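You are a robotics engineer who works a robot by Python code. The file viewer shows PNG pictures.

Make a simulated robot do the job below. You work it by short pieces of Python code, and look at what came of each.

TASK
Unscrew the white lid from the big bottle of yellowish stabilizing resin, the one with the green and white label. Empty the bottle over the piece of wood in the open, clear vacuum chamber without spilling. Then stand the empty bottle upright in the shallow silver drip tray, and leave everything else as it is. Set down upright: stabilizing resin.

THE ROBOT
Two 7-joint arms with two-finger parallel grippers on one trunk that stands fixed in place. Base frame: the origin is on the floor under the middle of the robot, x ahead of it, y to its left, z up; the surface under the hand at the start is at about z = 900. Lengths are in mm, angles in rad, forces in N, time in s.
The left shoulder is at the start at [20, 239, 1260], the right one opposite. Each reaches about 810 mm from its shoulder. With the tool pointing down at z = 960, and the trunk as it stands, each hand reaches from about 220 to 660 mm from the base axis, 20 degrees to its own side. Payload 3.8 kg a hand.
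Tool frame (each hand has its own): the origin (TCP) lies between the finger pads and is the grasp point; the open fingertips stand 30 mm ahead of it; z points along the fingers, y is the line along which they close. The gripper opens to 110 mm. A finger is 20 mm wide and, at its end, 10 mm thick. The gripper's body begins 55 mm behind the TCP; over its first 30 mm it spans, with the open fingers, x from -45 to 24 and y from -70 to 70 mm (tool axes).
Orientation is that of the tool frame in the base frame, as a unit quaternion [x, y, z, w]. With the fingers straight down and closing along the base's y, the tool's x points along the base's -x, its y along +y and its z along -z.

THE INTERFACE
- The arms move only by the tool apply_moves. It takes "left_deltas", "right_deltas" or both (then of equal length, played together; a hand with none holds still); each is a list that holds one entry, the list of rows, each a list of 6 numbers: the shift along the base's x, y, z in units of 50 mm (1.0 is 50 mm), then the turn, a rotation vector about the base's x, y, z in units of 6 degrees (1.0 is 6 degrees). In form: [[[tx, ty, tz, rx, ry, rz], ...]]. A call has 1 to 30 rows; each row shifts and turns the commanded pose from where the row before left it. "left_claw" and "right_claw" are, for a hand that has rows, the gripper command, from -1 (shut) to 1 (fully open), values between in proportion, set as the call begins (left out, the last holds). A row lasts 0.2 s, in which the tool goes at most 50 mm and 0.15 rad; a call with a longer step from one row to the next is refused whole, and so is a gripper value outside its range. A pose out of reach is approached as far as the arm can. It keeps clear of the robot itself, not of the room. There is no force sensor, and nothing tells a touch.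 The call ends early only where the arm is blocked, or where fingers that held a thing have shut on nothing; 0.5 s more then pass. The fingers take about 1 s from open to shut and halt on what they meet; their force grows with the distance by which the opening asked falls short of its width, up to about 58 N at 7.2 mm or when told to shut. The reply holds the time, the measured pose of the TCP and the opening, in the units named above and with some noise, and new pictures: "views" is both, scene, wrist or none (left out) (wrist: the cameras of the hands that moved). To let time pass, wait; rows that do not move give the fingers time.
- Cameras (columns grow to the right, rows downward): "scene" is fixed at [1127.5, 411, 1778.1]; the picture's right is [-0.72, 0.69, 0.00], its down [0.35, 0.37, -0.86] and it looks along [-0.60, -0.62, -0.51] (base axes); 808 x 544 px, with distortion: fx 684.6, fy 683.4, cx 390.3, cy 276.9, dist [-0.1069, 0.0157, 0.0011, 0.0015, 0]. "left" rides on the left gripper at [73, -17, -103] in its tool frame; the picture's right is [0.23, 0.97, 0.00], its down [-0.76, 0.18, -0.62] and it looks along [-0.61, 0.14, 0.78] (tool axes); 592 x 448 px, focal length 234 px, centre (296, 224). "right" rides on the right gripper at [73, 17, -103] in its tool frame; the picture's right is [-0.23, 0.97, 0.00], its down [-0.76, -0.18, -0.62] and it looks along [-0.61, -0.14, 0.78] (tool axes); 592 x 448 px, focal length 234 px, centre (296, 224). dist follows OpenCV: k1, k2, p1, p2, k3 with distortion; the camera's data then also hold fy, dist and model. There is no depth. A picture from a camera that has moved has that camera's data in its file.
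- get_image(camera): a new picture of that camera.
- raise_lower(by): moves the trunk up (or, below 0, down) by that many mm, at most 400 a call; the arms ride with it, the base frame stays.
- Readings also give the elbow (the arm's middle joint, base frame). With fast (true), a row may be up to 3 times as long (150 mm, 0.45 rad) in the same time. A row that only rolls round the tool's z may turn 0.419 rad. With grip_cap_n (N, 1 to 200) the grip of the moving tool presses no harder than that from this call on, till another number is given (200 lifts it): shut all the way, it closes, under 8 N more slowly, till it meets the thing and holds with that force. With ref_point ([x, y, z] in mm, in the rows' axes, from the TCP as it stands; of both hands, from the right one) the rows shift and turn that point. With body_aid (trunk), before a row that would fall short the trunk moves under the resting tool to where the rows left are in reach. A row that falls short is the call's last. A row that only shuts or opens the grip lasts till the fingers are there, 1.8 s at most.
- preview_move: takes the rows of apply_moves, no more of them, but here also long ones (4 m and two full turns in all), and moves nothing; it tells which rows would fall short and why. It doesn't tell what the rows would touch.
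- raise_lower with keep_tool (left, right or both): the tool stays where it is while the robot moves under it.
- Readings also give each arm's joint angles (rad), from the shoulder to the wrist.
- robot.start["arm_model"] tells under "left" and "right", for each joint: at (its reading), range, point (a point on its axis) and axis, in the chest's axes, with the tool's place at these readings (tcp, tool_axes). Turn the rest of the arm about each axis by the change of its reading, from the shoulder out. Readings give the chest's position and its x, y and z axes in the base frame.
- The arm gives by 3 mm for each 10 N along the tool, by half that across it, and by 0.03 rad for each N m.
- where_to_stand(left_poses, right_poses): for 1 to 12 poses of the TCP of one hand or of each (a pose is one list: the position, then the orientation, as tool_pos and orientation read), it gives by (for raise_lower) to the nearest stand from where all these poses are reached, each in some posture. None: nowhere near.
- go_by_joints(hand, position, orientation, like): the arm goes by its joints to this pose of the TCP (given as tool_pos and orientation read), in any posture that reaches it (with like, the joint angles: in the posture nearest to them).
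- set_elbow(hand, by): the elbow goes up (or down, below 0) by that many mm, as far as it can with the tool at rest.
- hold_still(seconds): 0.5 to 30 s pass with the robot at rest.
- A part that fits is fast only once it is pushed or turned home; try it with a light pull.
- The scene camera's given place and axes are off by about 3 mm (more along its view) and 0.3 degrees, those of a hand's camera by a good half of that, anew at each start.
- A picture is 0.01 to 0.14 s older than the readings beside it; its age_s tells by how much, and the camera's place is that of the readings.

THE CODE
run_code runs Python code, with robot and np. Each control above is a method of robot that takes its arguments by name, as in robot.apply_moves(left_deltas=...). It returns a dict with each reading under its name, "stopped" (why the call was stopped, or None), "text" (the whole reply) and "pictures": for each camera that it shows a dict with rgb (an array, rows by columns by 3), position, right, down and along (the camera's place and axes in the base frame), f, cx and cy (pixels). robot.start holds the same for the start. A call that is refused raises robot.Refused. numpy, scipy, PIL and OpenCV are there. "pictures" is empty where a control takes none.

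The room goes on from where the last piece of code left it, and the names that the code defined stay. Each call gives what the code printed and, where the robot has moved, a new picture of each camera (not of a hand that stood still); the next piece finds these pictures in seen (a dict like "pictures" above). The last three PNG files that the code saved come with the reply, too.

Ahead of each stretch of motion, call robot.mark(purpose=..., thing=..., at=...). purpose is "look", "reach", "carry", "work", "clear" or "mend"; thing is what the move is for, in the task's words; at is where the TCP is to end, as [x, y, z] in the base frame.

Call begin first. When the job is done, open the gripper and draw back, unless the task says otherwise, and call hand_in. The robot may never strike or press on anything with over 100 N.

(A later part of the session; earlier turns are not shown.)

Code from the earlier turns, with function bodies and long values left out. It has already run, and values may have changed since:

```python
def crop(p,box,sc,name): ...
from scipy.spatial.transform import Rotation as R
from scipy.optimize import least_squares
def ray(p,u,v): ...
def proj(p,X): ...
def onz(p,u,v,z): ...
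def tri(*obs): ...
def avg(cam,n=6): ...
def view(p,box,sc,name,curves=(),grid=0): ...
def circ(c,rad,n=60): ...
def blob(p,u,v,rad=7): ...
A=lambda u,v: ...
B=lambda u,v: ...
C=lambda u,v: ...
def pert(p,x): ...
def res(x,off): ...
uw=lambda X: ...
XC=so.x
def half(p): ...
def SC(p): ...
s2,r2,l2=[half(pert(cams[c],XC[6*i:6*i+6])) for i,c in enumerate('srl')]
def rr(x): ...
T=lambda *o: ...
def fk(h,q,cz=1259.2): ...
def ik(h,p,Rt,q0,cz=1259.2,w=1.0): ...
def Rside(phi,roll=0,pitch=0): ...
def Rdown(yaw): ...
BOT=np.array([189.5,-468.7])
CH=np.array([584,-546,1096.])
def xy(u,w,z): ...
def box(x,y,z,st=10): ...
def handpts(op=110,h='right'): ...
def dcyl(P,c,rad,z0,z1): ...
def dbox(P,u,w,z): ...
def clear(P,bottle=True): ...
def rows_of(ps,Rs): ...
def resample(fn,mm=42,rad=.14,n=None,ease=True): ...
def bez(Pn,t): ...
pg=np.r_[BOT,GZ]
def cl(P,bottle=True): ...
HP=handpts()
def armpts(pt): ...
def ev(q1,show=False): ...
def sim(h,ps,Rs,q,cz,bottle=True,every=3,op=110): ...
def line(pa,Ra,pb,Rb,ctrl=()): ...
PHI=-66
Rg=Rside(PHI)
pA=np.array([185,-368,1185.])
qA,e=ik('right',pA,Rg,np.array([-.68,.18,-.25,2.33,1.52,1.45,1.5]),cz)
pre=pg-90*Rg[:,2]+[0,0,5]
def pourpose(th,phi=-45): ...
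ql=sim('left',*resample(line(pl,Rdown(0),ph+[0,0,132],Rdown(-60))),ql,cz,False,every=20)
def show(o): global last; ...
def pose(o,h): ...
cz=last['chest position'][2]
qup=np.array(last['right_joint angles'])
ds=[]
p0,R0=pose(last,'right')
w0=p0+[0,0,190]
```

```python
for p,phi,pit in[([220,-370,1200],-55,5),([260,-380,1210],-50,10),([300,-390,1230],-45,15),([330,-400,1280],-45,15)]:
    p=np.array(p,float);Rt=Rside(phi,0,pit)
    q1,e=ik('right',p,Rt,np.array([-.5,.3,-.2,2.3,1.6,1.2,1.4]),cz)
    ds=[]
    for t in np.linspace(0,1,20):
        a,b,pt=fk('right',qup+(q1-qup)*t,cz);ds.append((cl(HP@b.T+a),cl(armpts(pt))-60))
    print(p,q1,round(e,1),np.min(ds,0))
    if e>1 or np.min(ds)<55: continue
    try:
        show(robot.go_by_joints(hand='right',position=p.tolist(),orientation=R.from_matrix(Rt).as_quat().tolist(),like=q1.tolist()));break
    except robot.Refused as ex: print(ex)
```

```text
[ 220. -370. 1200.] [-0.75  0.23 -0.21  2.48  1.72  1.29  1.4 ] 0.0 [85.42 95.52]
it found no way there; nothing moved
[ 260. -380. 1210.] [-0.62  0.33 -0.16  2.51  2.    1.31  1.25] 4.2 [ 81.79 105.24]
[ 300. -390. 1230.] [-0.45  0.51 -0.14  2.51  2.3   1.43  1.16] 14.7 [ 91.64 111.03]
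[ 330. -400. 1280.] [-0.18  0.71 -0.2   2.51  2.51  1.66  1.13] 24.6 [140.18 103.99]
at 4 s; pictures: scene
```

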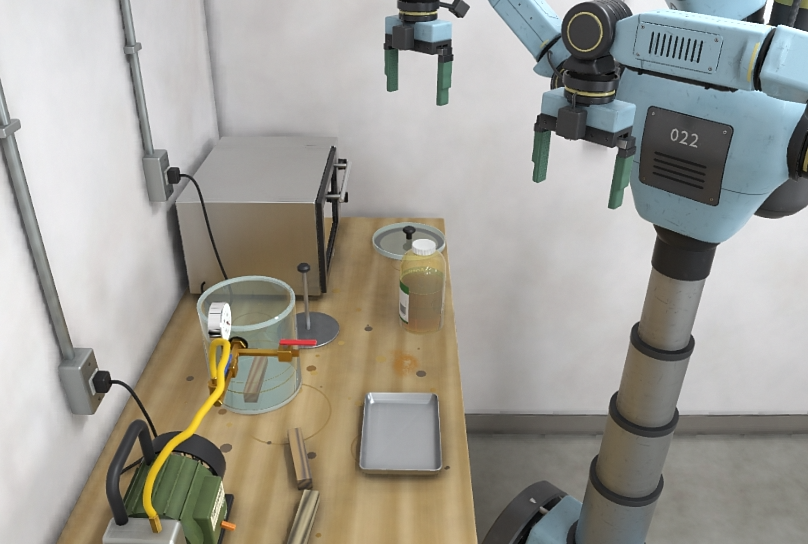

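```python
for p,phi,pit in[([230,-375,1170],-75,0),([280,-390,1170],-70,0),([330,-400,1180],-66,0),([380,-420,1200],-60,5),([400,-440,1280],-60,10)]:
    p=np.array(p,float);Rt=Rside(phi,0,pit)
    q1,e=ik('right',p,Rt,np.array([-.3,.2,-.2,2.1,1.6,1.2,1.4]),cz)
    ds=[]
    for t in np.linspace(0,1,20):
        a,b,pt=fk('right',qup+(q1-qup)*t,cz);ds.append((cl(HP@b.T+a),cl(armpts(pt))-60))
    print(p,q1,round(e,1),np.min(ds,0))
    if e>1 or np.min(ds)<55: continue
    try:
        show(robot.go_by_joints(hand='right',position=p.tolist(),orientation=R.from_matrix(Rt).as_quat().tolist(),like=q1.tolist()));break
    except robot.Refused as ex: print(ex)
```

```text
[ 230. -375. 1170.] [-0.52  0.02 -0.18  2.21  1.51  1.46  1.44] 0.0 [58.   65.16]
it found no way there; nothing moved
[ 280. -390. 1170.] [-0.41  0.06 -0.13  2.15  1.61  1.37  1.4 ] 0.0 [58.   60.09]
it found no way there; nothing moved
[ 330. -400. 1180.] [-0.28  0.1  -0.11  2.1   1.7   1.31  1.33] 0.0 [63.14 57.08]
t: 8.8
left_tool_pos: [355.0, -35.7, 1437.8]
left_orientation: [0.0, 1.0, 0.0, 0.0]
left_opening: 109.9
left_joint angles: [2.059, 0.154, -1.597, 1.649, -1.086, 1.583, -1.649]
left_elbow: [306.8, 258.5, 1612.1]
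right_tool_pos: [330.1, -400.0, 1179.9]
right_orientation: [0.592, -0.385, 0.593, 0.386]
right_opening: 110.2
right_joint angles: [-0.126, 0.578, -0.504, 2.084, 1.974, 1.822, 1.482]
right_elbow: [11.6, -403.8, 1179.9]
trunk travel left (down, up): [-556.0, 14.0]
chest position: [0.3, -0.4, 1459.6]
chest axes: [[1.0, 0.0, -0.0001], [0.0, 1.0, 0.0], [0.0001, 0.0, 1.0]]
at 9 s; pictures: scene, right
```

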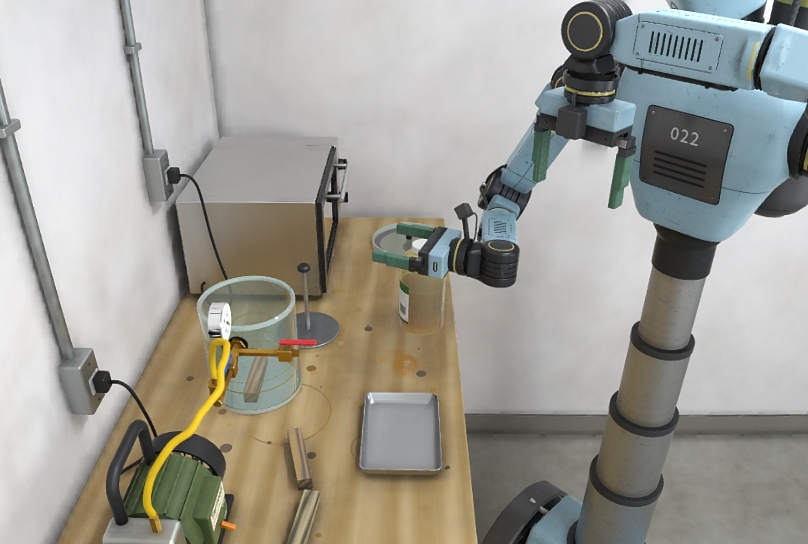

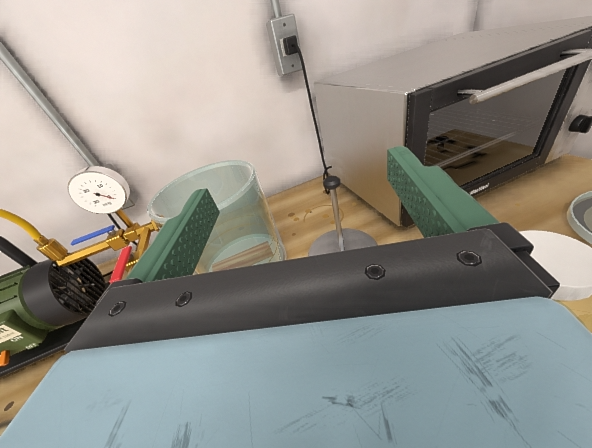

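```python
rA=half(seen['right'])
print('knob',tri((rA,332,181),(s2,*A(535,270)[1:]),(r2,*B(149,644)[1:])))
view(rA,(130,140,400,290),4,'a.png',[circ(CH,90),circ([393,-623,1062],14,12)])
view(rA,(490,200,592,320),6,'b.png',[circ([*BOT,1102],25)])
PHI=-58;Rg=Rside(PHI);pre=pg-92*Rg[:,2]+[0,0,4]
pc,Rc=pose(last,'right');q=np.array(last['right_joint angles']);cz=1459.6
ps,Rs=resample(line(pc,Rc,pre,Rg,[[210,-360,1190],pre-35*Rg[:,2]+[0,0,110]]),mm=36)
q=sim('right',ps,Rs,q,cz,every=1)
q=sim('right',*resample(line(pre,Rg,pg,Rg)),q,cz,every=9)
print(robot.preview_move(right_deltas=[rows_of(ps+[pg],Rs+[Rg])])['text'])
```

```text
knob (array([ 393.26, -623.  , 1063.88]), array([2.13, 1.71, 0.75]))
0 [ 330. -400. 1180.] [-0.12  0.58 -0.5   2.08  1.98  1.82  1.48] 0.0 ('bottle', 63) [  11. -403. 1180.] 75
1 [ 319. -396. 1181.] [-0.15  0.58 -0.51  2.12  1.96  1.84  1.48] 0.0 ('bottle', 62) [   3. -404. 1182.] 80
2 [ 295. -389. 1180.] [-0.22  0.6  -0.53  2.17  1.92  1.87  1.49] 0.0 ('bottle', 61) [ -15. -407. 1185.] 91
3 [ 262. -381. 1175.] [-0.31  0.61 -0.57  2.22  1.86  1.9   1.53] 0.0 ('bottle', 63) [ -40. -411. 1192.] 109
4 [ 230. -374. 1163.] [-0.4   0.63 -0.6   2.24  1.81  1.92  1.6 ] 0.0 ('bottle', 51) [ -64. -415. 1201.] 127
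5 [ 200. -370. 1146.] [-0.48  0.64 -0.64  2.22  1.76  1.94  1.7 ] 0.0 ('bottle', 34) [ -84. -417. 1210.] 141
6 [ 175. -369. 1122.] [-0.54  0.64 -0.67  2.16  1.74  1.94  1.81] 0.0 ('bottle', 20) [-100. -417. 1217.] 152
7 [ 156. -371. 1093.] [-0.58  0.63 -0.69  2.06  1.74  1.93  1.93] 0.0 ('bottle', 31) [-109. -415. 1220.] 160
8 [ 143. -375. 1061.] [-0.58  0.61 -0.7   1.94  1.75  1.9   2.05] 0.0 ('bottle', 38) [-112. -409. 1218.] 164
9 [ 138. -382. 1027.] [-0.56  0.59 -0.71  1.8   1.77  1.86  2.16] 0.0 ('bottle', 39) [-110. -401. 1211.] 164
10 [ 139. -388. 1004.] [-0.53  0.56 -0.71  1.69  1.78  1.82  2.23] 0.0 ('bottle', 35) [-105. -395. 1205.] 162
11 [ 141. -391.  992.] [-0.51  0.55 -0.72  1.63  1.79  1.8   2.27] 0.0 ('bottle', 33) [-101. -391. 1201.] 158
0 [ 141. -391.  992.] [-0.51  0.55 -0.72  1.63  1.79  1.8   2.27] 0.0 ('bottle', 33) [-101. -391. 1201.] 158
5 [ 190. -469.  988.] [-0.45  0.67 -0.62  1.57  1.92  1.65  2.32] 0.0 ('bottle', 5) [ -73. -424. 1211.] 79
every row is in reach
at 9 s; pictures: scene, a.png, b.png
```

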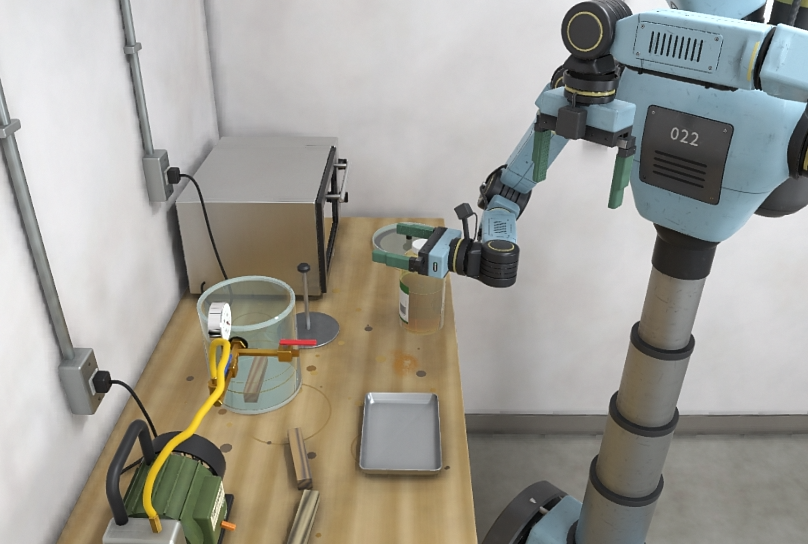

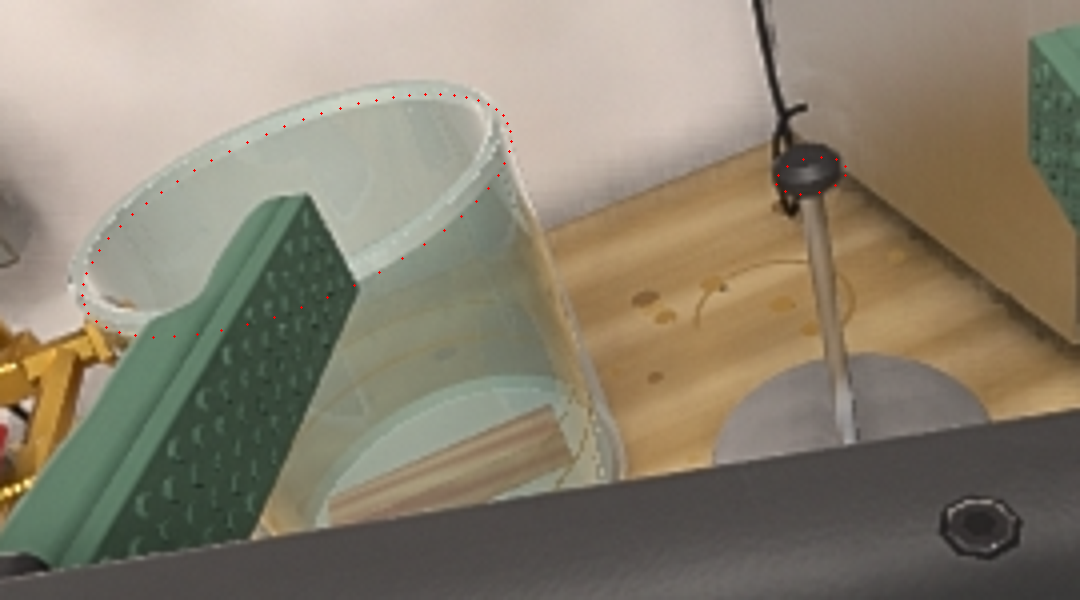

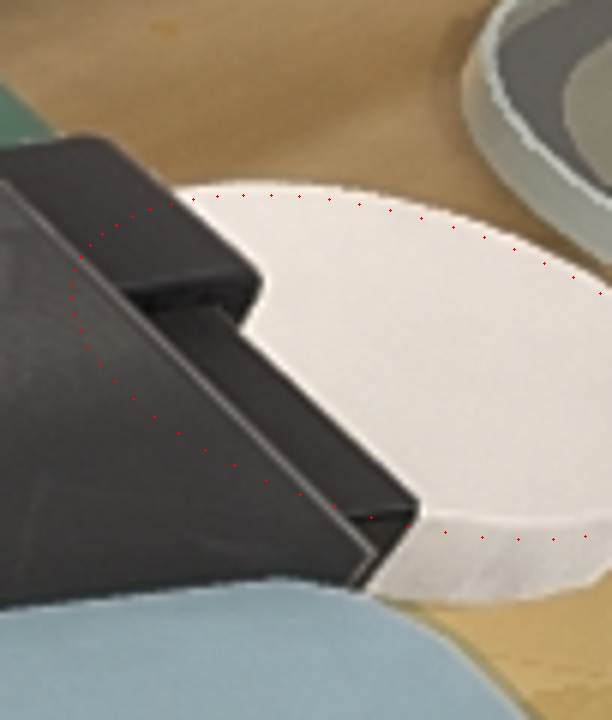

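```python
CH=np.array([585,-544.5,1100.5])
cmd={'right':(pc,Rc),'left':pose(last,'left')}
def go(h,ps,Rs,claw=None,extra=0,**kw):
    rw=rows_of(ps,Rs)+[[0]*6]*extra;a={h+'_deltas':[[list(map(float,x)) for x in rw]]}
    if claw is not None:a[h+'_claw']=claw
    o=robot.apply_moves(**a,**kw);cmd[h]=(ps[-1],Rs[-1]);show(o);print('stopped:',o['stopped'],'| aim',ps[-1]);return o
ps,Rs=resample(line(pc,Rc,pre,Rg,[[195,-355,1192],pre-38*Rg[:,2]+[0,0,125]]),mm=36)
print([clear(HP@b.T+a)[1] for a,b in zip(ps,Rs)])
go('right',ps,Rs)
rB=half(avg('right',3))
view(rB,(100,0,500,300),3,'a.png',[circ([*BOT,1104],25),circ([*BOT,1090],25),circ([*BOT,1055],50),circ([*BOT,1015],50),circ([*BOT,988],50),circ([*BOT,950],50)])
```

```text
[63, 62, 61, 66, 56, 41, 29, 36, 41, 40, 35, 33]
t: 11.6
left_tool_pos: [354.3, -35.5, 1438.8]
left_orientation: [0.0, 1.0, 0.0, 0.0]
left_opening: 109.9
left_joint angles: [2.059, 0.154, -1.599, 1.649, -1.086, 1.581, -1.649]
left_elbow: [306.8, 258.5, 1612.1]
right_tool_pos: [140.7, -389.8, 991.1]
right_orientation: [0.619, -0.342, 0.619, 0.342]
right_opening: 110.2
right_joint angles: [-0.627, 0.403, -0.487, 1.628, 1.613, 1.613, 2.244]
right_elbow: [-135.1, -351.8, 1199.1]
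right joints allow a turn about the tool's z of: [0.698, -5.236]
trunk travel left (down, up): [-556.0, 14.0]
chest position: [0.2, -0.3, 1460.0]
chest axes: [[1.0, 0.0, 0.0], [0.0, 1.0, 0.0], [0.0, 0.0, 1.0]]
stopped: None | aim [ 140.75 -390.68  992.  ]
at 12 s; pictures: scene, right, a.png
```

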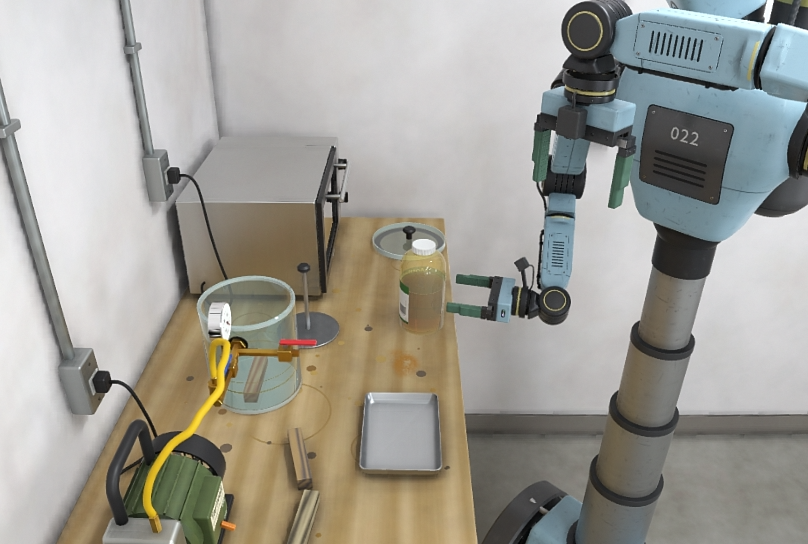

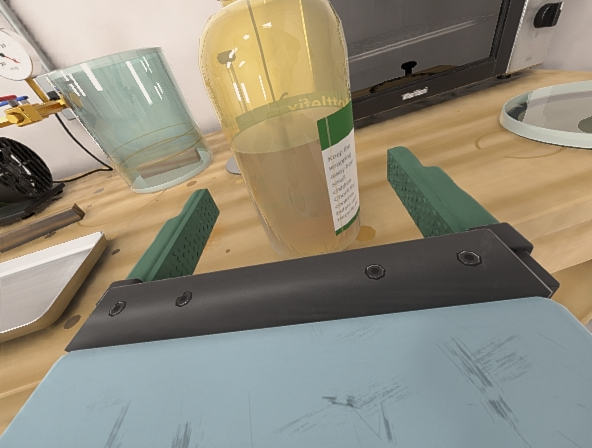

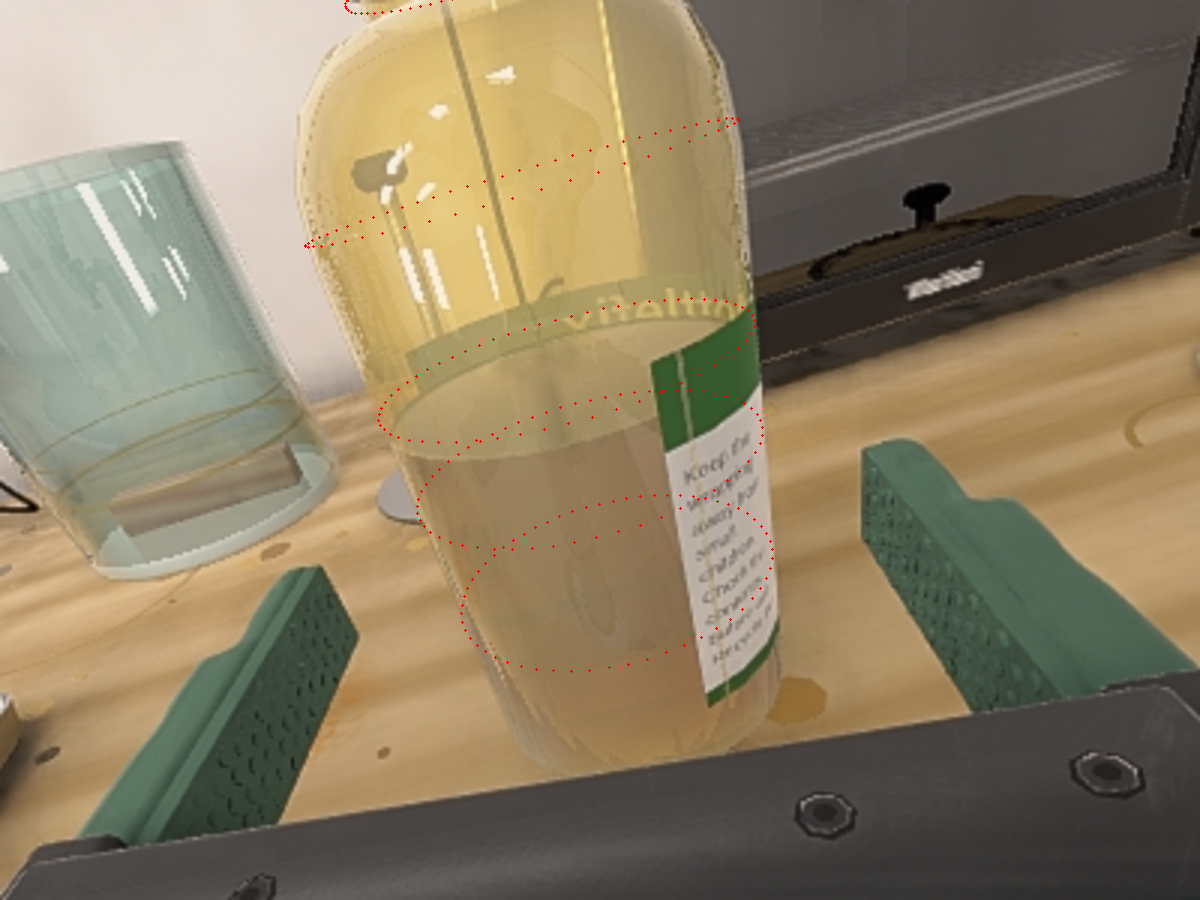

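```python
pc,Rc=pose(last,'right')
print(((proj(rB,np.array([[10,55,30],[-10,55,30],[10,-55,30],[-10,-55,30]])@Rc.T+pc)+.5-[100,0])*3).round())
ps,Rs=resample(line(pre,Rg,pg+[0,0,1],Rg),mm=24)
go('right',ps,Rs)
if last['stopped'] is None:
    show(robot.apply_moves(right_deltas=[[[0]*6]],right_claw=-1))
```

```text
[[838. 457.]
 [839. 546.]
 [319. 568.]
 [359. 641.]]
t: 13.1
left_tool_pos: [354.4, -35.7, 1438.7]
left_orientation: [0.0, 1.0, 0.0, 0.0]
left_opening: 109.9
left_joint angles: [2.059, 0.154, -1.599, 1.649, -1.086, 1.581, -1.649]
left_elbow: [306.8, 258.5, 1612.1]
right_tool_pos: [188.1, -470.1, 988.5]
right_orientation: [0.62, -0.34, 0.619, 0.341]
right_opening: 110.2
right_joint angles: [-0.548, 0.522, -0.386, 1.566, 1.752, 1.475, 2.278]
right_elbow: [-106.4, -387.4, 1201.0]
right joints allow a turn about the tool's z of: [0.698, -5.411]
trunk travel left (down, up): [-556.0, 14.0]
chest position: [-0.2, -0.2, 1460.8]
chest axes: [[1.0, 0.0, -0.0001], [0.0, 1.0, 0.0001], [0.0001, -0.0001, 1.0]]
stopped: None | aim [ 189.5 -468.7  989. ]
t: 14.3
left_tool_pos: [354.3, -35.7, 1438.8]
left_orientation: [0.0, 1.0, 0.0, 0.0]
left_opening: 109.9
left_joint angles: [2.059, 0.154, -1.599, 1.649, -1.086, 1.581, -1.649]
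left_elbow: [306.8, 258.5, 1612.1]
right_tool_pos: [188.1, -469.7, 988.6]
right_orientation: [0.618, -0.343, 0.619, 0.341]
right_opening: 98.3
right_joint angles: [-0.546, 0.518, -0.384, 1.566, 1.752, 1.475, 2.276]
right_elbow: [-103.5, -390.1, 1201.8]
right joints allow a turn about the tool's z of: [0.698, -5.411]
trunk travel left (down, up): [-556.0, 14.0]
chest position: [-0.3, -0.2, 1460.8]
chest axes: [[1.0, 0.0, 0.0], [0.0, 1.0, 0.0], [0.0, 0.0, 1.0]]
at 14 s; pictures: scene, right
```

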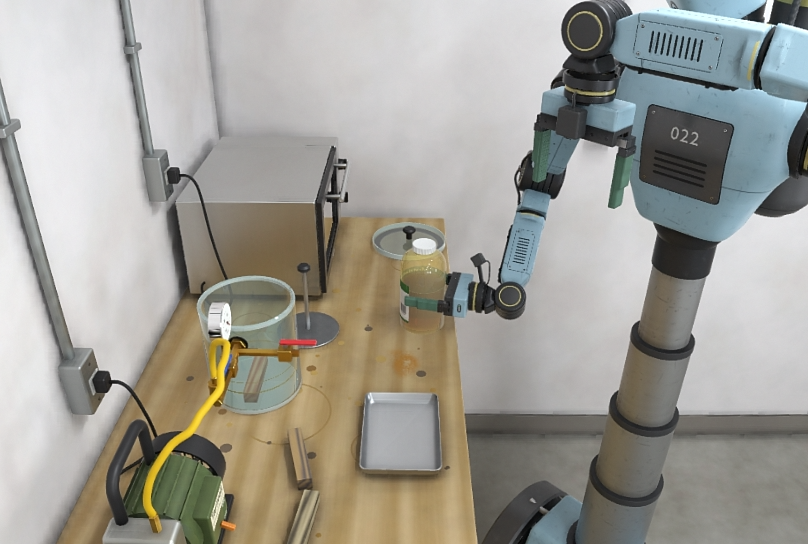

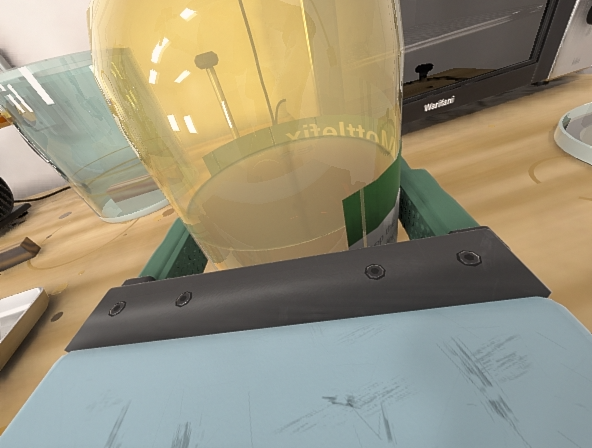

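```python
rG=half(seen['right']);sG=SC(avg('scene'));pG,RG=pose(last,'right')
ph=np.array([385,-178,1110.]);Rh=Rside(-25)
ps,Rs=resample(line(cmd['right'][0],Rg,ph,Rh,[pg+[0,0,110]]),mm=36)
pv=robot.preview_move(right_deltas=[rows_of(ps,Rs)])['text'];print(pv)
if 'every row' in pv:
    robot.mark(purpose='carry',thing='bottle of stabilizing resin',at=ph.tolist())
    go('right',ps,Rs)
    sH=SC(avg('scene'));lH=half(avg('left',3))
    pc,Rc=pose(last,'right')
    capT=RG.T@(np.r_[BOT,1103]-pG);capW=pc+Rc@capT;print(capT,capW,Rc[:,0]*100)
    cv=[circ(capW,25),circ(capW-[0,0,14],25),circ(pc+Rc@(capT-[203,0,0]),48)]
    u,v=proj(sH,capW)[0].astype(int);view(sH,(u-60,v-25,u+60,v+135),7,'a.png',cv);view(lH,(0,0,592,448),2,'b.png',cv)
```

```text
every row is in reach
t: 16.4
left_tool_pos: [354.1, -35.7, 1438.8]
left_orientation: [0.0, 1.0, 0.0, 0.0]
left_opening: 109.9
left_joint angles: [2.059, 0.154, -1.599, 1.649, -1.086, 1.581, -1.649]
left_elbow: [306.8, 258.5, 1612.1]
right_tool_pos: [292.6, -318.9, 1096.8]
right_orientation: [0.677, -0.207, 0.675, 0.209]
right_opening: 0.0
right_joint angles: [-0.449, 0.55, -0.572, 2.016, 1.679, 1.326, 1.806]
right_elbow: [-79.2, -393.8, 1192.4]
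right joints allow a turn about the tool's z of: [1.047, -4.887]
trunk travel left (down, up): [-557.0, 13.0]
chest position: [-0.5, -0.2, 1460.9]
chest axes: [[1.0, 0.0, 0.0002], [0.0, 1.0, 0.0001], [-0.0002, -0.0001, 1.0]]
stopped in row 8 (right hand): the held thing left the tool; the commanded pose is now the measured one
stopped: stopped in row 8 (right hand): the held thing left the tool; the commanded pose is now the measured one | aim [ 385. -178. 1110.]
[114.39  -2.08  -0.12] [ 294.08 -316.9  1211.19] [  0.35   0.19 100.  ]
at 16 s; pictures: scene, right, a.png, b.png
```

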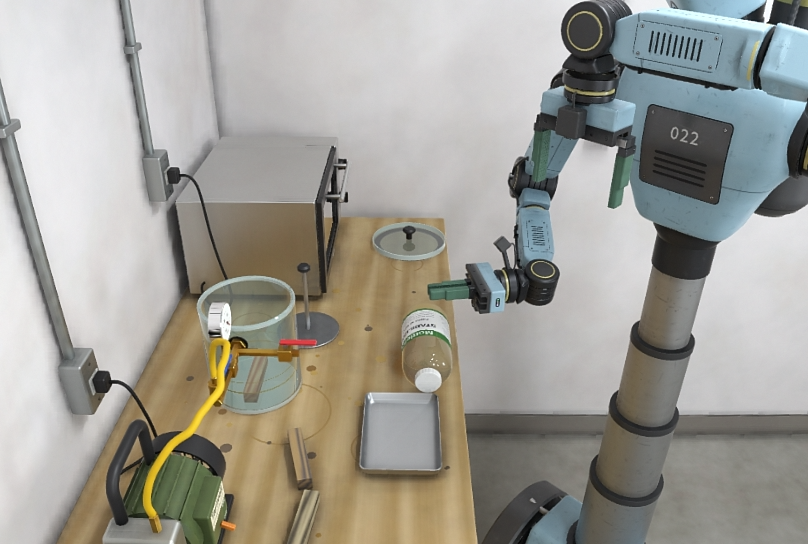

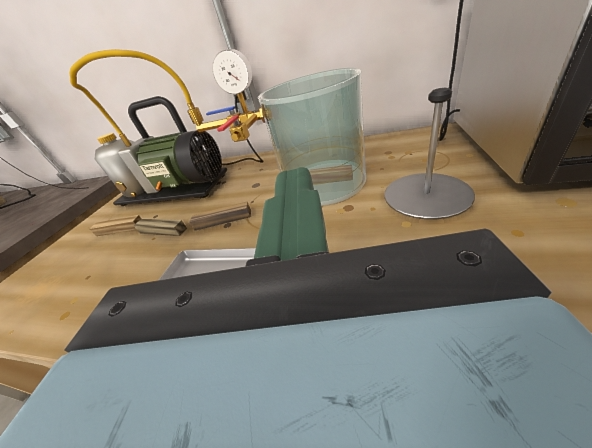

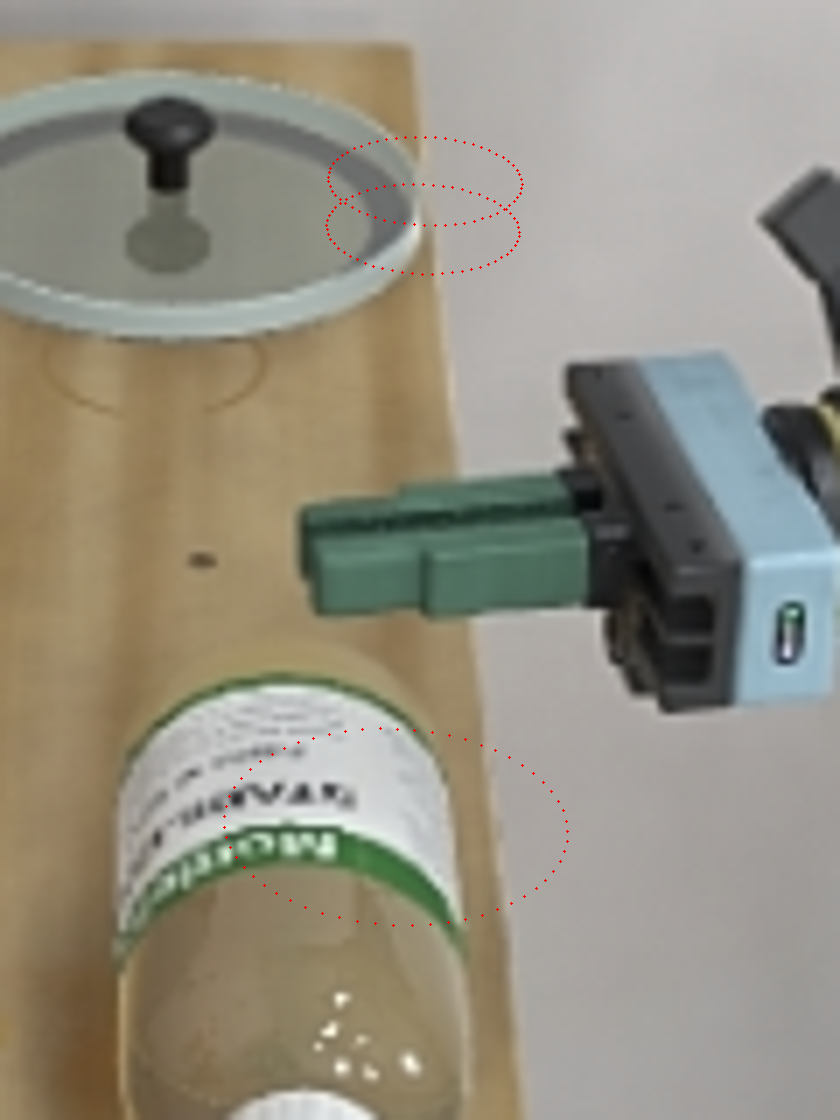

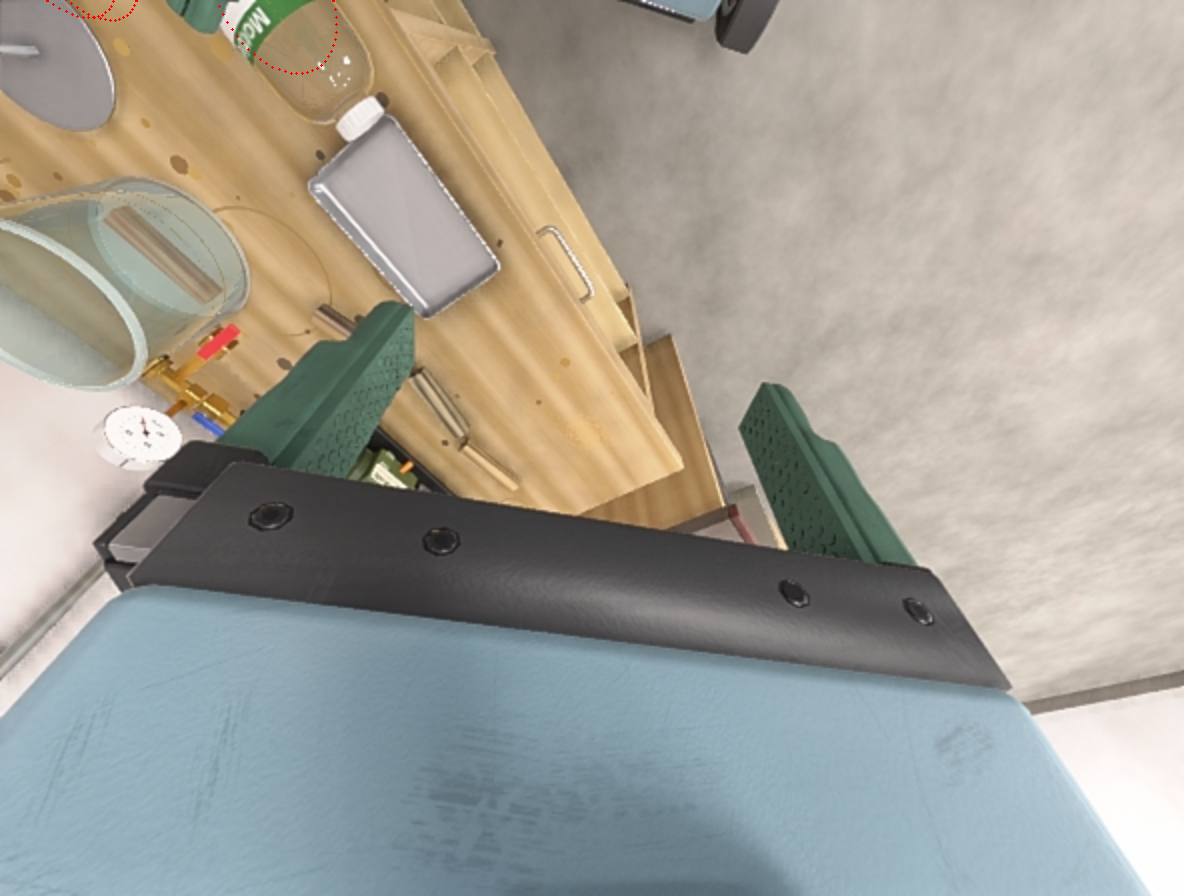

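```python
s3=SC(avg('scene'));l3=half(avg('left',4))
print(robot.get_image(camera='scene')['text'])
print(np.abs(s3['rgb'].astype(int)-sH['rgb'])[300:400,395:460].mean())
view(s3,(350,290,480,420),8,'a.png',grid=10)
view(l3,(90,0,220,100),8,'b.png',grid=10)
view(sG,(380,225,530,345),8,'c.png',[circ([*BOT,1103],25),circ([*BOT,900],48)],grid=10)
```

```text
taken
0.35907692307692307
at 16 s; pictures: a.png, b.png, c.png
```

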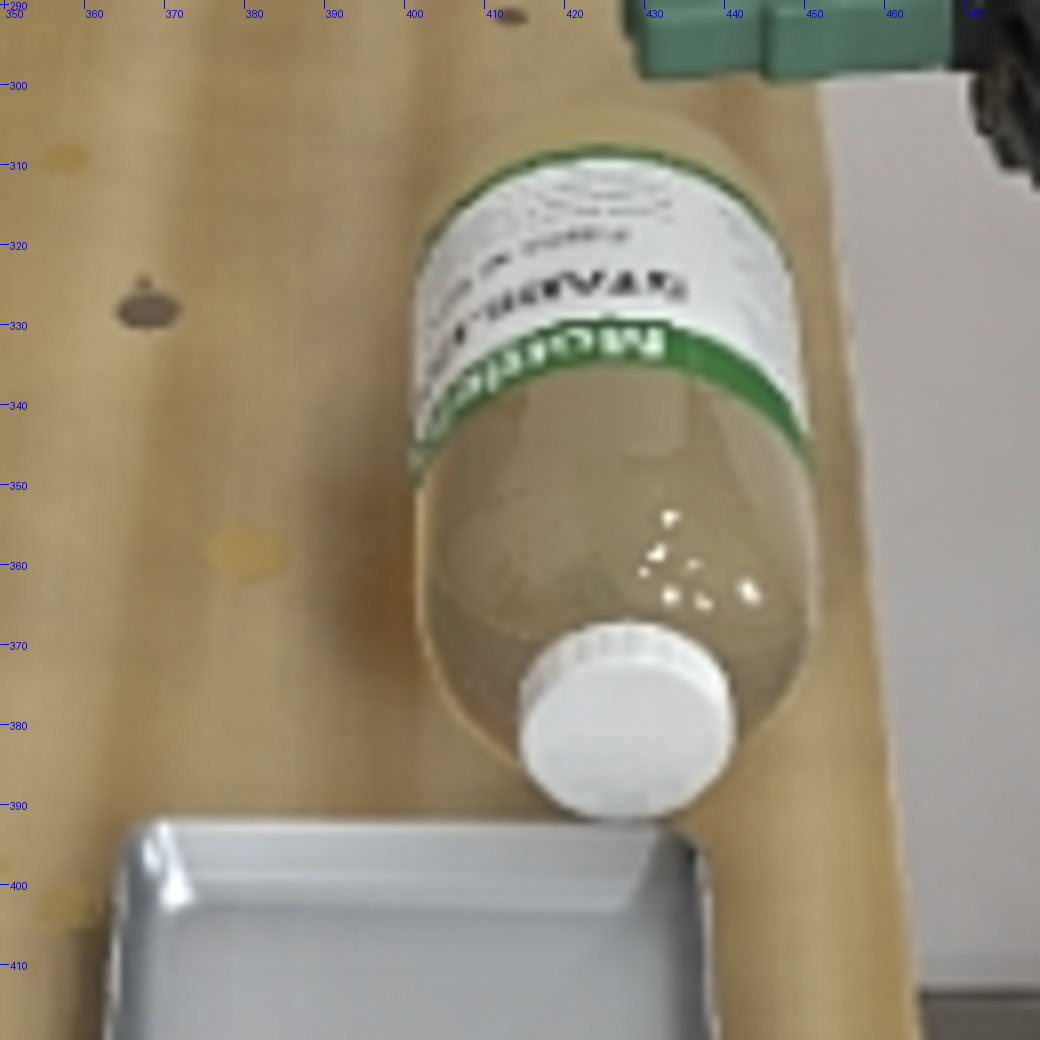

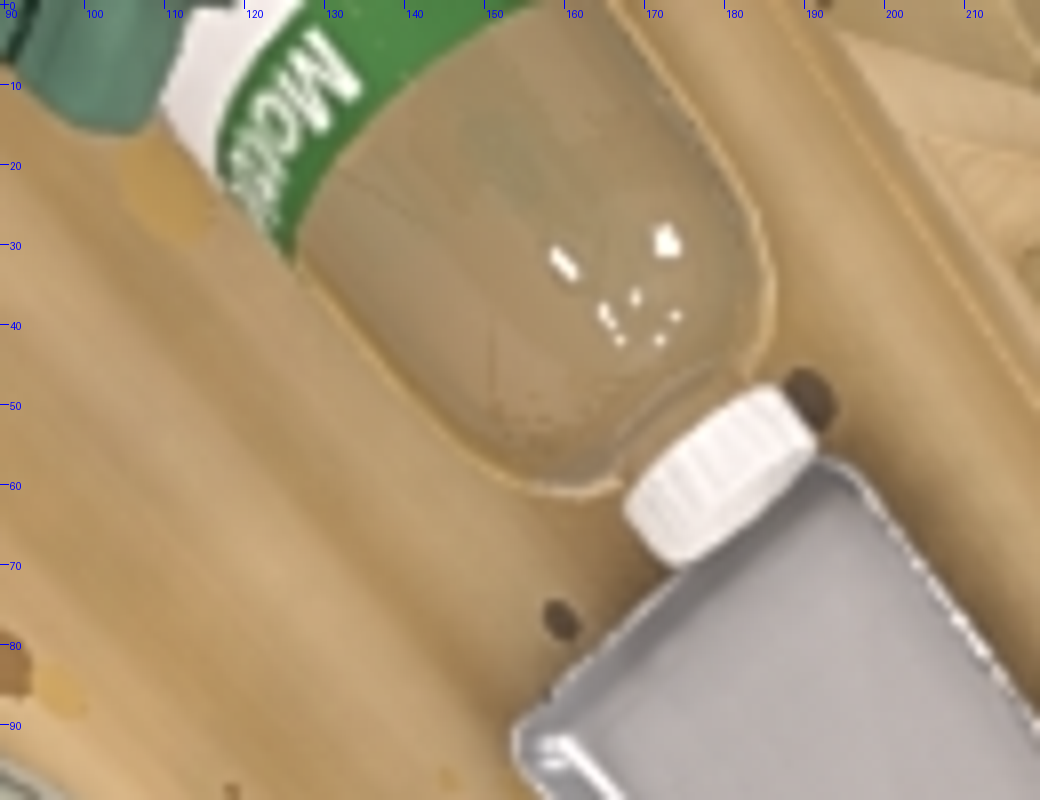

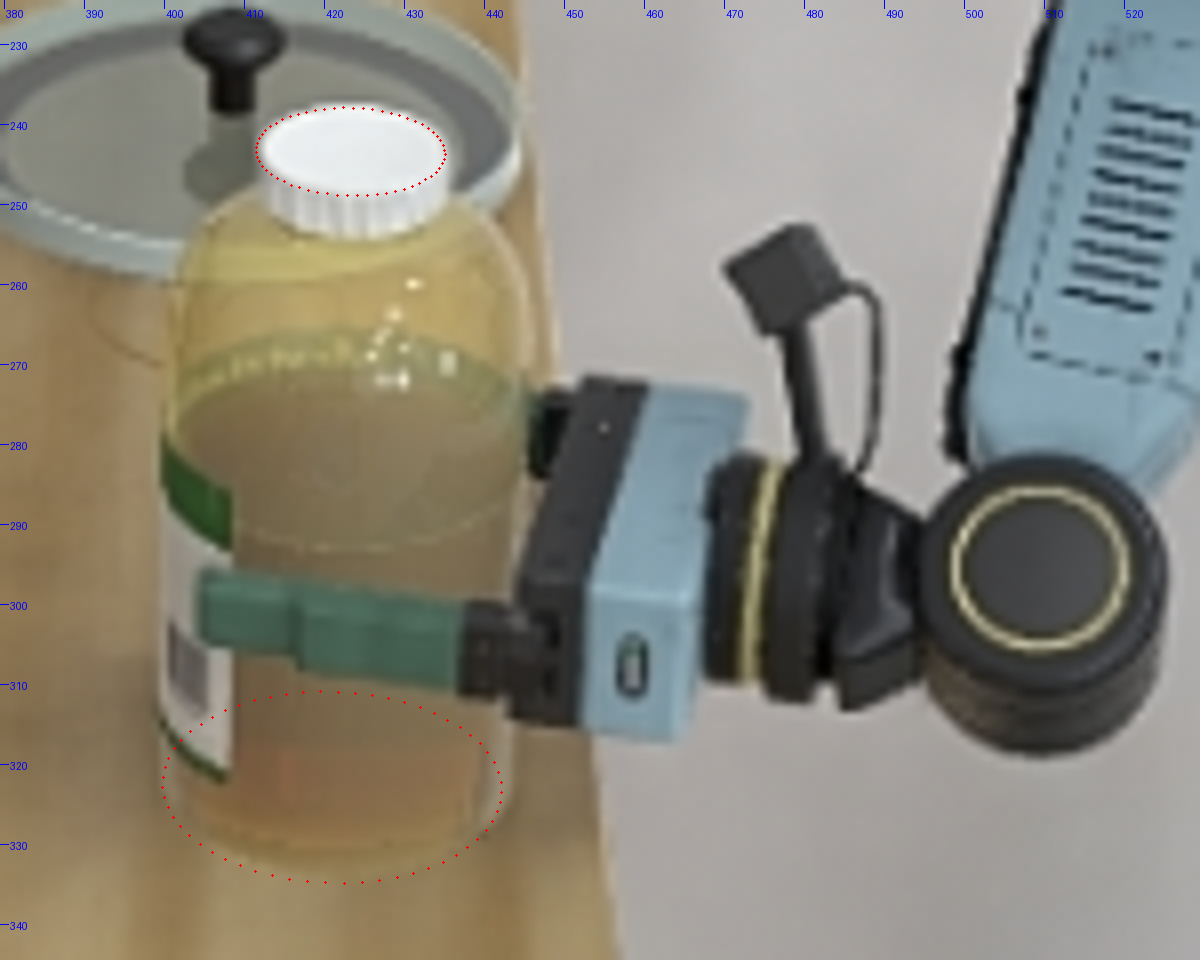

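```python
ct=onz(s3,427.9,381.2,950);print(ct,uw(ct),tri((s3,427.9,381.2),(half(pert(avg('left',1),XC[12:18])),183,62)))
l3c=pert(l3,XC[12:18])
sil=[(s3,401.0,330),(s3,400.8,345),(s3,401.3,360),(s3,449.2,329),(s3,451,346),(s3,452,360),(l3c,109.5,13),(l3c,125,32),(l3c,143,52),(l3c,168,0),(l3c,180,18)]
def rf(x):
    a=np.array([np.cos(x[2]),np.sin(x[2]),0]);c=np.array([x[0],x[1],900+x[3]]);e=[]
    for p,u,v in sil:
        o,d=ray(p,u,v);n=np.cross(a,d);n/=np.linalg.norm(n);e.append(abs((o-c)@n)-x[3])
    return e+list((proj(s3,c)[0]-[427.9,381.2])*2)
f=least_squares(rf,[ct[0],ct[1],np.pi/4,50]);print(f.x,np.degrees(f.x[2]),f.fun)
ct=np.r_[f.x[:2],950];hd=np.degrees(f.x[2]);ax=np.array([np.cos(f.x[2]),np.sin(f.x[2]),0]);print('bottom',uw(ct-203*ax))
GH=85;pg2=ct-(203-GH)*ax;Rg2=Rside(hd,0,90);pre2=pg2+[0,0,95]
pc,Rc=pose(last,'right');q=np.array(last['right_joint angles'])
ps,Rs=resample(line(pc,Rc,pre2,Rg2,[(pc+pre2)/2+[0,0,25]]))
q=sim('right',ps,Rs,q,cz,False)
q=sim('right',*resample(line(pre2,Rg2,pg2,Rg2)),q,cz,False,every=9)
p3,R3=resample(line(pg2,Rg2,ph,Rside(0),[pg2+[0,0,150]]))
q=sim('right',p3,R3,q,cz,False)
print([round((HP@b.T+a)[:,2].min()) for a,b in zip(ps,Rs)])
print(robot.preview_move(right_deltas=[rows_of(ps[::2]+[pre2]+p3,Rs[::2]+[Rg2]+R3)])['text'])
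```

```text
[ 375.03 -272.68  950.  ] [ 72.37 457.99 950.  ] (array([ 372.97, -272.84,  947.77]), array([1.44, 1.44]))
[ 373.98 -272.2     0.8    49.82] 45.87022481900446 [ 1.09  1.85  1.17  0.46  0.11 -1.1  -1.33 -0.42 -1.92  1.97  0.62  1.13 -0.07]
bottom [-131.01  460.    950.  ]
0 [ 293. -319. 1097.] [-0.45  0.55 -0.57  2.02  1.68  1.32  1.81] 0.0 ('bench', 152) [ -81. -395. 1194.] 183
3 [ 292. -324. 1096.] [-0.5   0.71 -0.55  2.16  1.93  1.22  1.6 ] 0.0 ('bench', 156) [ -81. -436. 1224.] 205
6 [ 292. -332. 1091.] [-0.5   0.97 -0.52  2.31  2.4   1.14  1.33] 0.0 ('bench', 150) [ -51. -497. 1277.] 235
9 [ 292. -339. 1082.] [ 0.86  1.36 -1.93  2.36  2.86  1.14  1.48] 0.7 ('bench', 133) [  84. -549. 1391.] 231
10 [ 292. -342. 1078.] [ 1.43  1.3  -2.57  2.34  2.86  1.06  1.58] 18.2 ('bench', 129) [ 117. -545. 1420.] 230
11 [ 292. -344. 1073.] [ 1.41  1.33 -2.57  2.31  2.86  0.95  1.5 ] 40.3 ('bench', 125) [ 108. -548. 1421.] 226
12 [ 292. -347. 1069.] [ 1.39  1.34 -2.57  2.27  2.86  0.86  1.44] 63.4 ('bench', 122) [ 105. -549. 1419.] 221
13 [ 292. -349. 1064.] [ 1.37  1.33 -2.57  2.21  2.86  0.77  1.39] 87.0 ('bench', 119) [ 106. -548. 1417.] 213
14 [ 292. -352. 1058.] [ 1.35  1.31 -2.57  2.15  2.86  0.67  1.36] 110.6 ('bench', 117) [ 111. -546. 1414.] 203
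15 [ 292. -354. 1052.] [ 1.33  1.28 -2.57  2.06  2.86  0.55  1.34] 134.0 ('bench', 116) [ 120. -543. 1409.] 189
16 [ 292. -356. 1047.] [ 1.32  1.24 -2.57  1.97  2.86  0.43  1.35] 149.9 ('bench', 115) [ 130. -538. 1406.] 176
17 [ 292. -357. 1045.] [ 1.32  1.21 -2.57  1.91  2.86  0.35  1.36] 157.6 ('bench', 115) [ 138. -535. 1403.] 167
0 [ 292. -357. 1045.] [ 1.32  1.21 -2.57  1.91  2.86  0.35  1.36] 157.6 ('bench', 115) [ 138. -535. 1403.] 167
1 [ 292. -357. 1034.] [ 1.31  1.18 -2.57  1.87  2.86  0.3   1.39] 152.1 ('bench', 104) [ 146. -531. 1400.] 161
2 [ 292. -357. 1013.] [ 1.29  1.12 -2.57  1.78  2.86  0.24  1.45] 141.2 ('bench', 83) [ 161. -522. 1393.] 153
3 [ 292. -357.  982.] [ 1.25  1.04 -2.57  1.68  2.86  0.17  1.52] 125.9 ('bench', 52) [ 180. -509. 1380.] 138
4 [ 292. -357.  961.] [ 1.22  0.98 -2.57  1.61  2.86  0.13  1.56] 115.5 ('bench', 31) [ 192. -498. 1370.] 125
5 [ 292. -357.  950.] [ 1.2   0.96 -2.57  1.57  2.86  0.11  1.59] 110.4 ('bench', 20) [ 197. -493. 1365.] 119
0 [ 292. -357.  950.] [ 1.2   0.96 -2.57  1.57  2.86  0.11  1.59] 110.4 ('bench', 20) [ 197. -493. 1365.] 119
1 [ 292. -357.  958.] [ 1.22  1.   -2.57  1.64  2.86  0.18  1.56] 104.2 ('bench', 26) [ 189. -501. 1372.] 128
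2 [ 292. -356.  973.] [ 1.26  1.07 -2.57  1.77  2.86  0.3   1.53] 91.0 ('bench', 39) [ 174. -513. 1384.] 147
3 [ 294. -353.  994.] [ 1.31  1.14 -2.57  1.9   2.86  0.42  1.5 ] 71.0 ('bench', 56) [ 157. -526. 1398.] 170
4 [ 297. -347. 1012.] [ 1.36  1.2  -2.57  2.01  2.86  0.51  1.49] 50.3 ('bench', 73) [ 143. -534. 1408.] 183
5 [ 301. -340. 1029.] [ 1.41  1.25 -2.57  2.1   2.86  0.59  1.5 ] 29.1 ('bench', 88) [ 133. -539. 1416.] 196
6 [ 306. -330. 1045.] [ 1.46  1.27 -2.57  2.18  2.86  0.66  1.52] 7.4 ('bench', 104) [ 127. -542. 1423.] 208
9 [ 327. -289. 1081.] [ 1.24  1.2  -2.41  2.25  2.48  1.02  1.88] 0.0 ('bench', 145) [ 141. -532. 1395.] 214
12 [ 358. -230. 1103.] [ 1.02  0.92 -2.24  2.15  2.3   1.48  2.05] 0.0 ('valve', 168) [ 192. -481. 1331.] 191
15 [ 385. -178. 1110.] [ 0.9   0.68 -2.12  1.96  2.22  1.71  2.11] 0.0 ('bench', 165) [ 219. -422. 1282.] 184
[1047, 1050, 1052, 1052, 1054, 1056, 1050, 1043, 1038, 1033, 1029, 1025, 1022, 1019, 1017, 1016, 1015, 1015]
right hand would fall short: row 5, 6, 7, 8, 9, 10, 11, 12, 13, 14, 15, 16 (row 5: joint 5 at its end (1 is at the shoulder); short by 6.0 mm and 0.157 rad; another posture of the arm reaches the last pose; with body_aid the robot looks for a place from which the rows are in reach)
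at 16 s; pictures: scene
```

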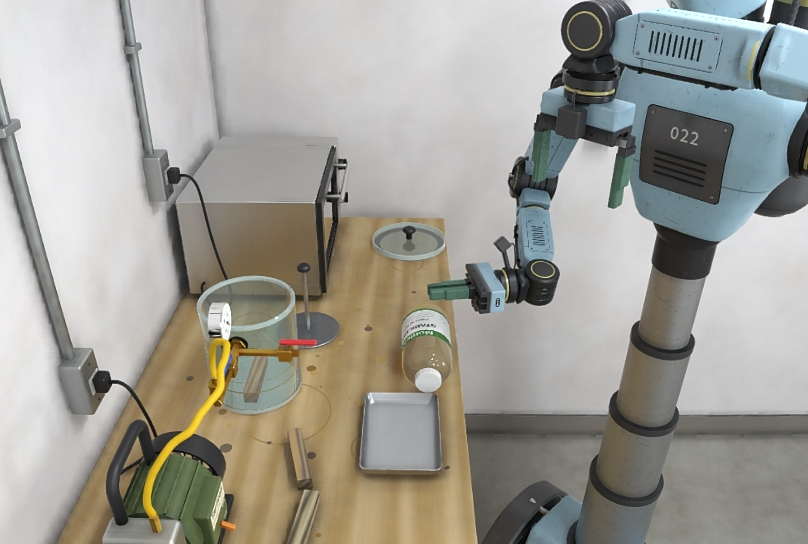

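```python
for pit in(60,70,75,80,90):
    Rt=R.from_rotvec(-ax*np.radians(90-pit)).as_matrix()@Rg2
    print(pit,Rt[:,2],'low',(HP@Rt.T+pg2)[:,2].min().round(1))
    for q0 in([0,0,.3,1.8,2.8,1.2,.6],[0,.6,-.3,1.8,.6,-1.2,2.9]):
      for back in(0,90):
        q,e=ik('right',pg2-back*Rt[:,2],Rt,np.array(q0),cz);print('   ',back,q,round(e,1),fk('right',q,cz)[2][3].round())
    ps,Rs=resample(line(pc,Rc,pg2-90*Rt[:,2],Rt))
    print('   ',robot.preview_move(right_deltas=[rows_of(ps+[pg2],Rs+[Rt])])['text'][:170],len(ps))
```

```text
60 [ 0.36 -0.35 -0.87] low 888.5
    0 [-0.36 -0.08  0.22  1.92  2.86  1.11 -0.97] 0.1 [ -65. -221. 1148.]
    90 [-0.49  0.11  0.01  2.26  2.86  1.41 -0.75] 0.0 [-106. -274. 1163.]
    0 [-0.29  0.65 -0.39  1.92 -0.08 -1.26  3.  ] 0.0 [ -31. -424. 1199.]
    90 [-0.39  0.68 -0.36  2.26 -0.1  -1.53  3.  ] 0.0 [ -52. -432. 1210.]
    every row is in reach 16
70 [ 0.25 -0.24 -0.94] low 897.5
    0 [-0.12 -0.39  0.6   1.91  2.86  1.23 -1.46] 0.1 [   7. -133. 1154.]
    90 [-0.26 -0.33  0.4   2.24  2.86  1.53 -1.35] 0.0 [ -32. -145. 1154.]
    0 [-0.23  0.73 -0.4   1.91  0.19 -1.3   2.96] 0.0 [ -10. -444. 1211.]
    90 [-0.3   0.79 -0.32  2.24  0.24 -1.56  3.  ] 0.0 [ -22. -461. 1228.]
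    right hand would fall short: row 10, 11, 12, 13, 14, 15, 16 (row 10: joint 5 at its end (1 is at the shoulder); short by 2.0 mm and 0.07 rad; another posture of the arm r 16
75 [ 0.19 -0.18 -0.97] low 902.6
    0 [-0.06 -0.38  0.65  1.89  2.86  1.34 -1.5 ] 0.0 [  24. -135. 1153.]
    90 [-0.15 -0.34  0.48  2.21  2.86  1.64 -1.43] 0.0 [  -1. -143. 1151.]
    0 [-0.2   0.75 -0.4   1.89  0.32 -1.31  2.91] 0.0 [  -2. -450. 1215.]
    90 [-0.25  0.85 -0.31  2.21  0.4  -1.55  3.  ] 0.0 [  -7. -474. 1239.]
    right hand would fall short: row 10, 11, 12, 13, 14, 15, 16, 17 (row 10: joint 5 at its end (1 is at the shoulder); short by 2.0 mm and 0.052 rad; another posture of the  17
80 [ 0.12 -0.12 -0.98] low 908.1
    0 [-0.01 -0.36  0.67  1.86  2.86  1.44 -1.52] 0.0 [  39. -142. 1151.]
    90 [-0.06 -0.33  0.54  2.17  2.86  1.75 -1.47] 0.0 [  26. -150. 1148.]
    0 [-0.17  0.76 -0.39  1.86  0.45 -1.33  2.87] 0.0 [   6. -454. 1218.]
    90 [-0.21  0.87 -0.29  2.17  0.55 -1.55  2.96] 0.0 [   4. -481. 1245.]
    right hand would fall short: row 10, 11, 12, 13, 14, 15, 16, 17 (row 10: joint 5 at its end (1 is at the shoulder); short by 4.0 mm and 0.122 rad; another posture of the  17
90 [ 0.  0. -1.] low 920.0
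    0 [ 0.08 -0.3   0.72  1.78  2.86  1.64 -1.54] 0.0 [  66. -161. 1149.]
    90 [ 0.09 -0.26  0.62  2.04  2.86  1.95 -1.52] 0.0 [  71. -173. 1147.]
    0 [-0.11  0.78 -0.37  1.78  0.67 -1.38  2.76] 0.0 [  22. -457. 1220.]
    90 [-0.12  0.9  -0.26  2.04  0.8  -1.57  2.86] 0.0 [  23. -486. 1251.]
    right hand would fall short: row 10, 11, 12, 13, 14, 15, 16, 17, 18 (row 10: joint 5 at its end (1 is at the shoulder); short by 4.0 mm and 0.122 rad; another posture of  18
at 16 s; pictures: scene
```

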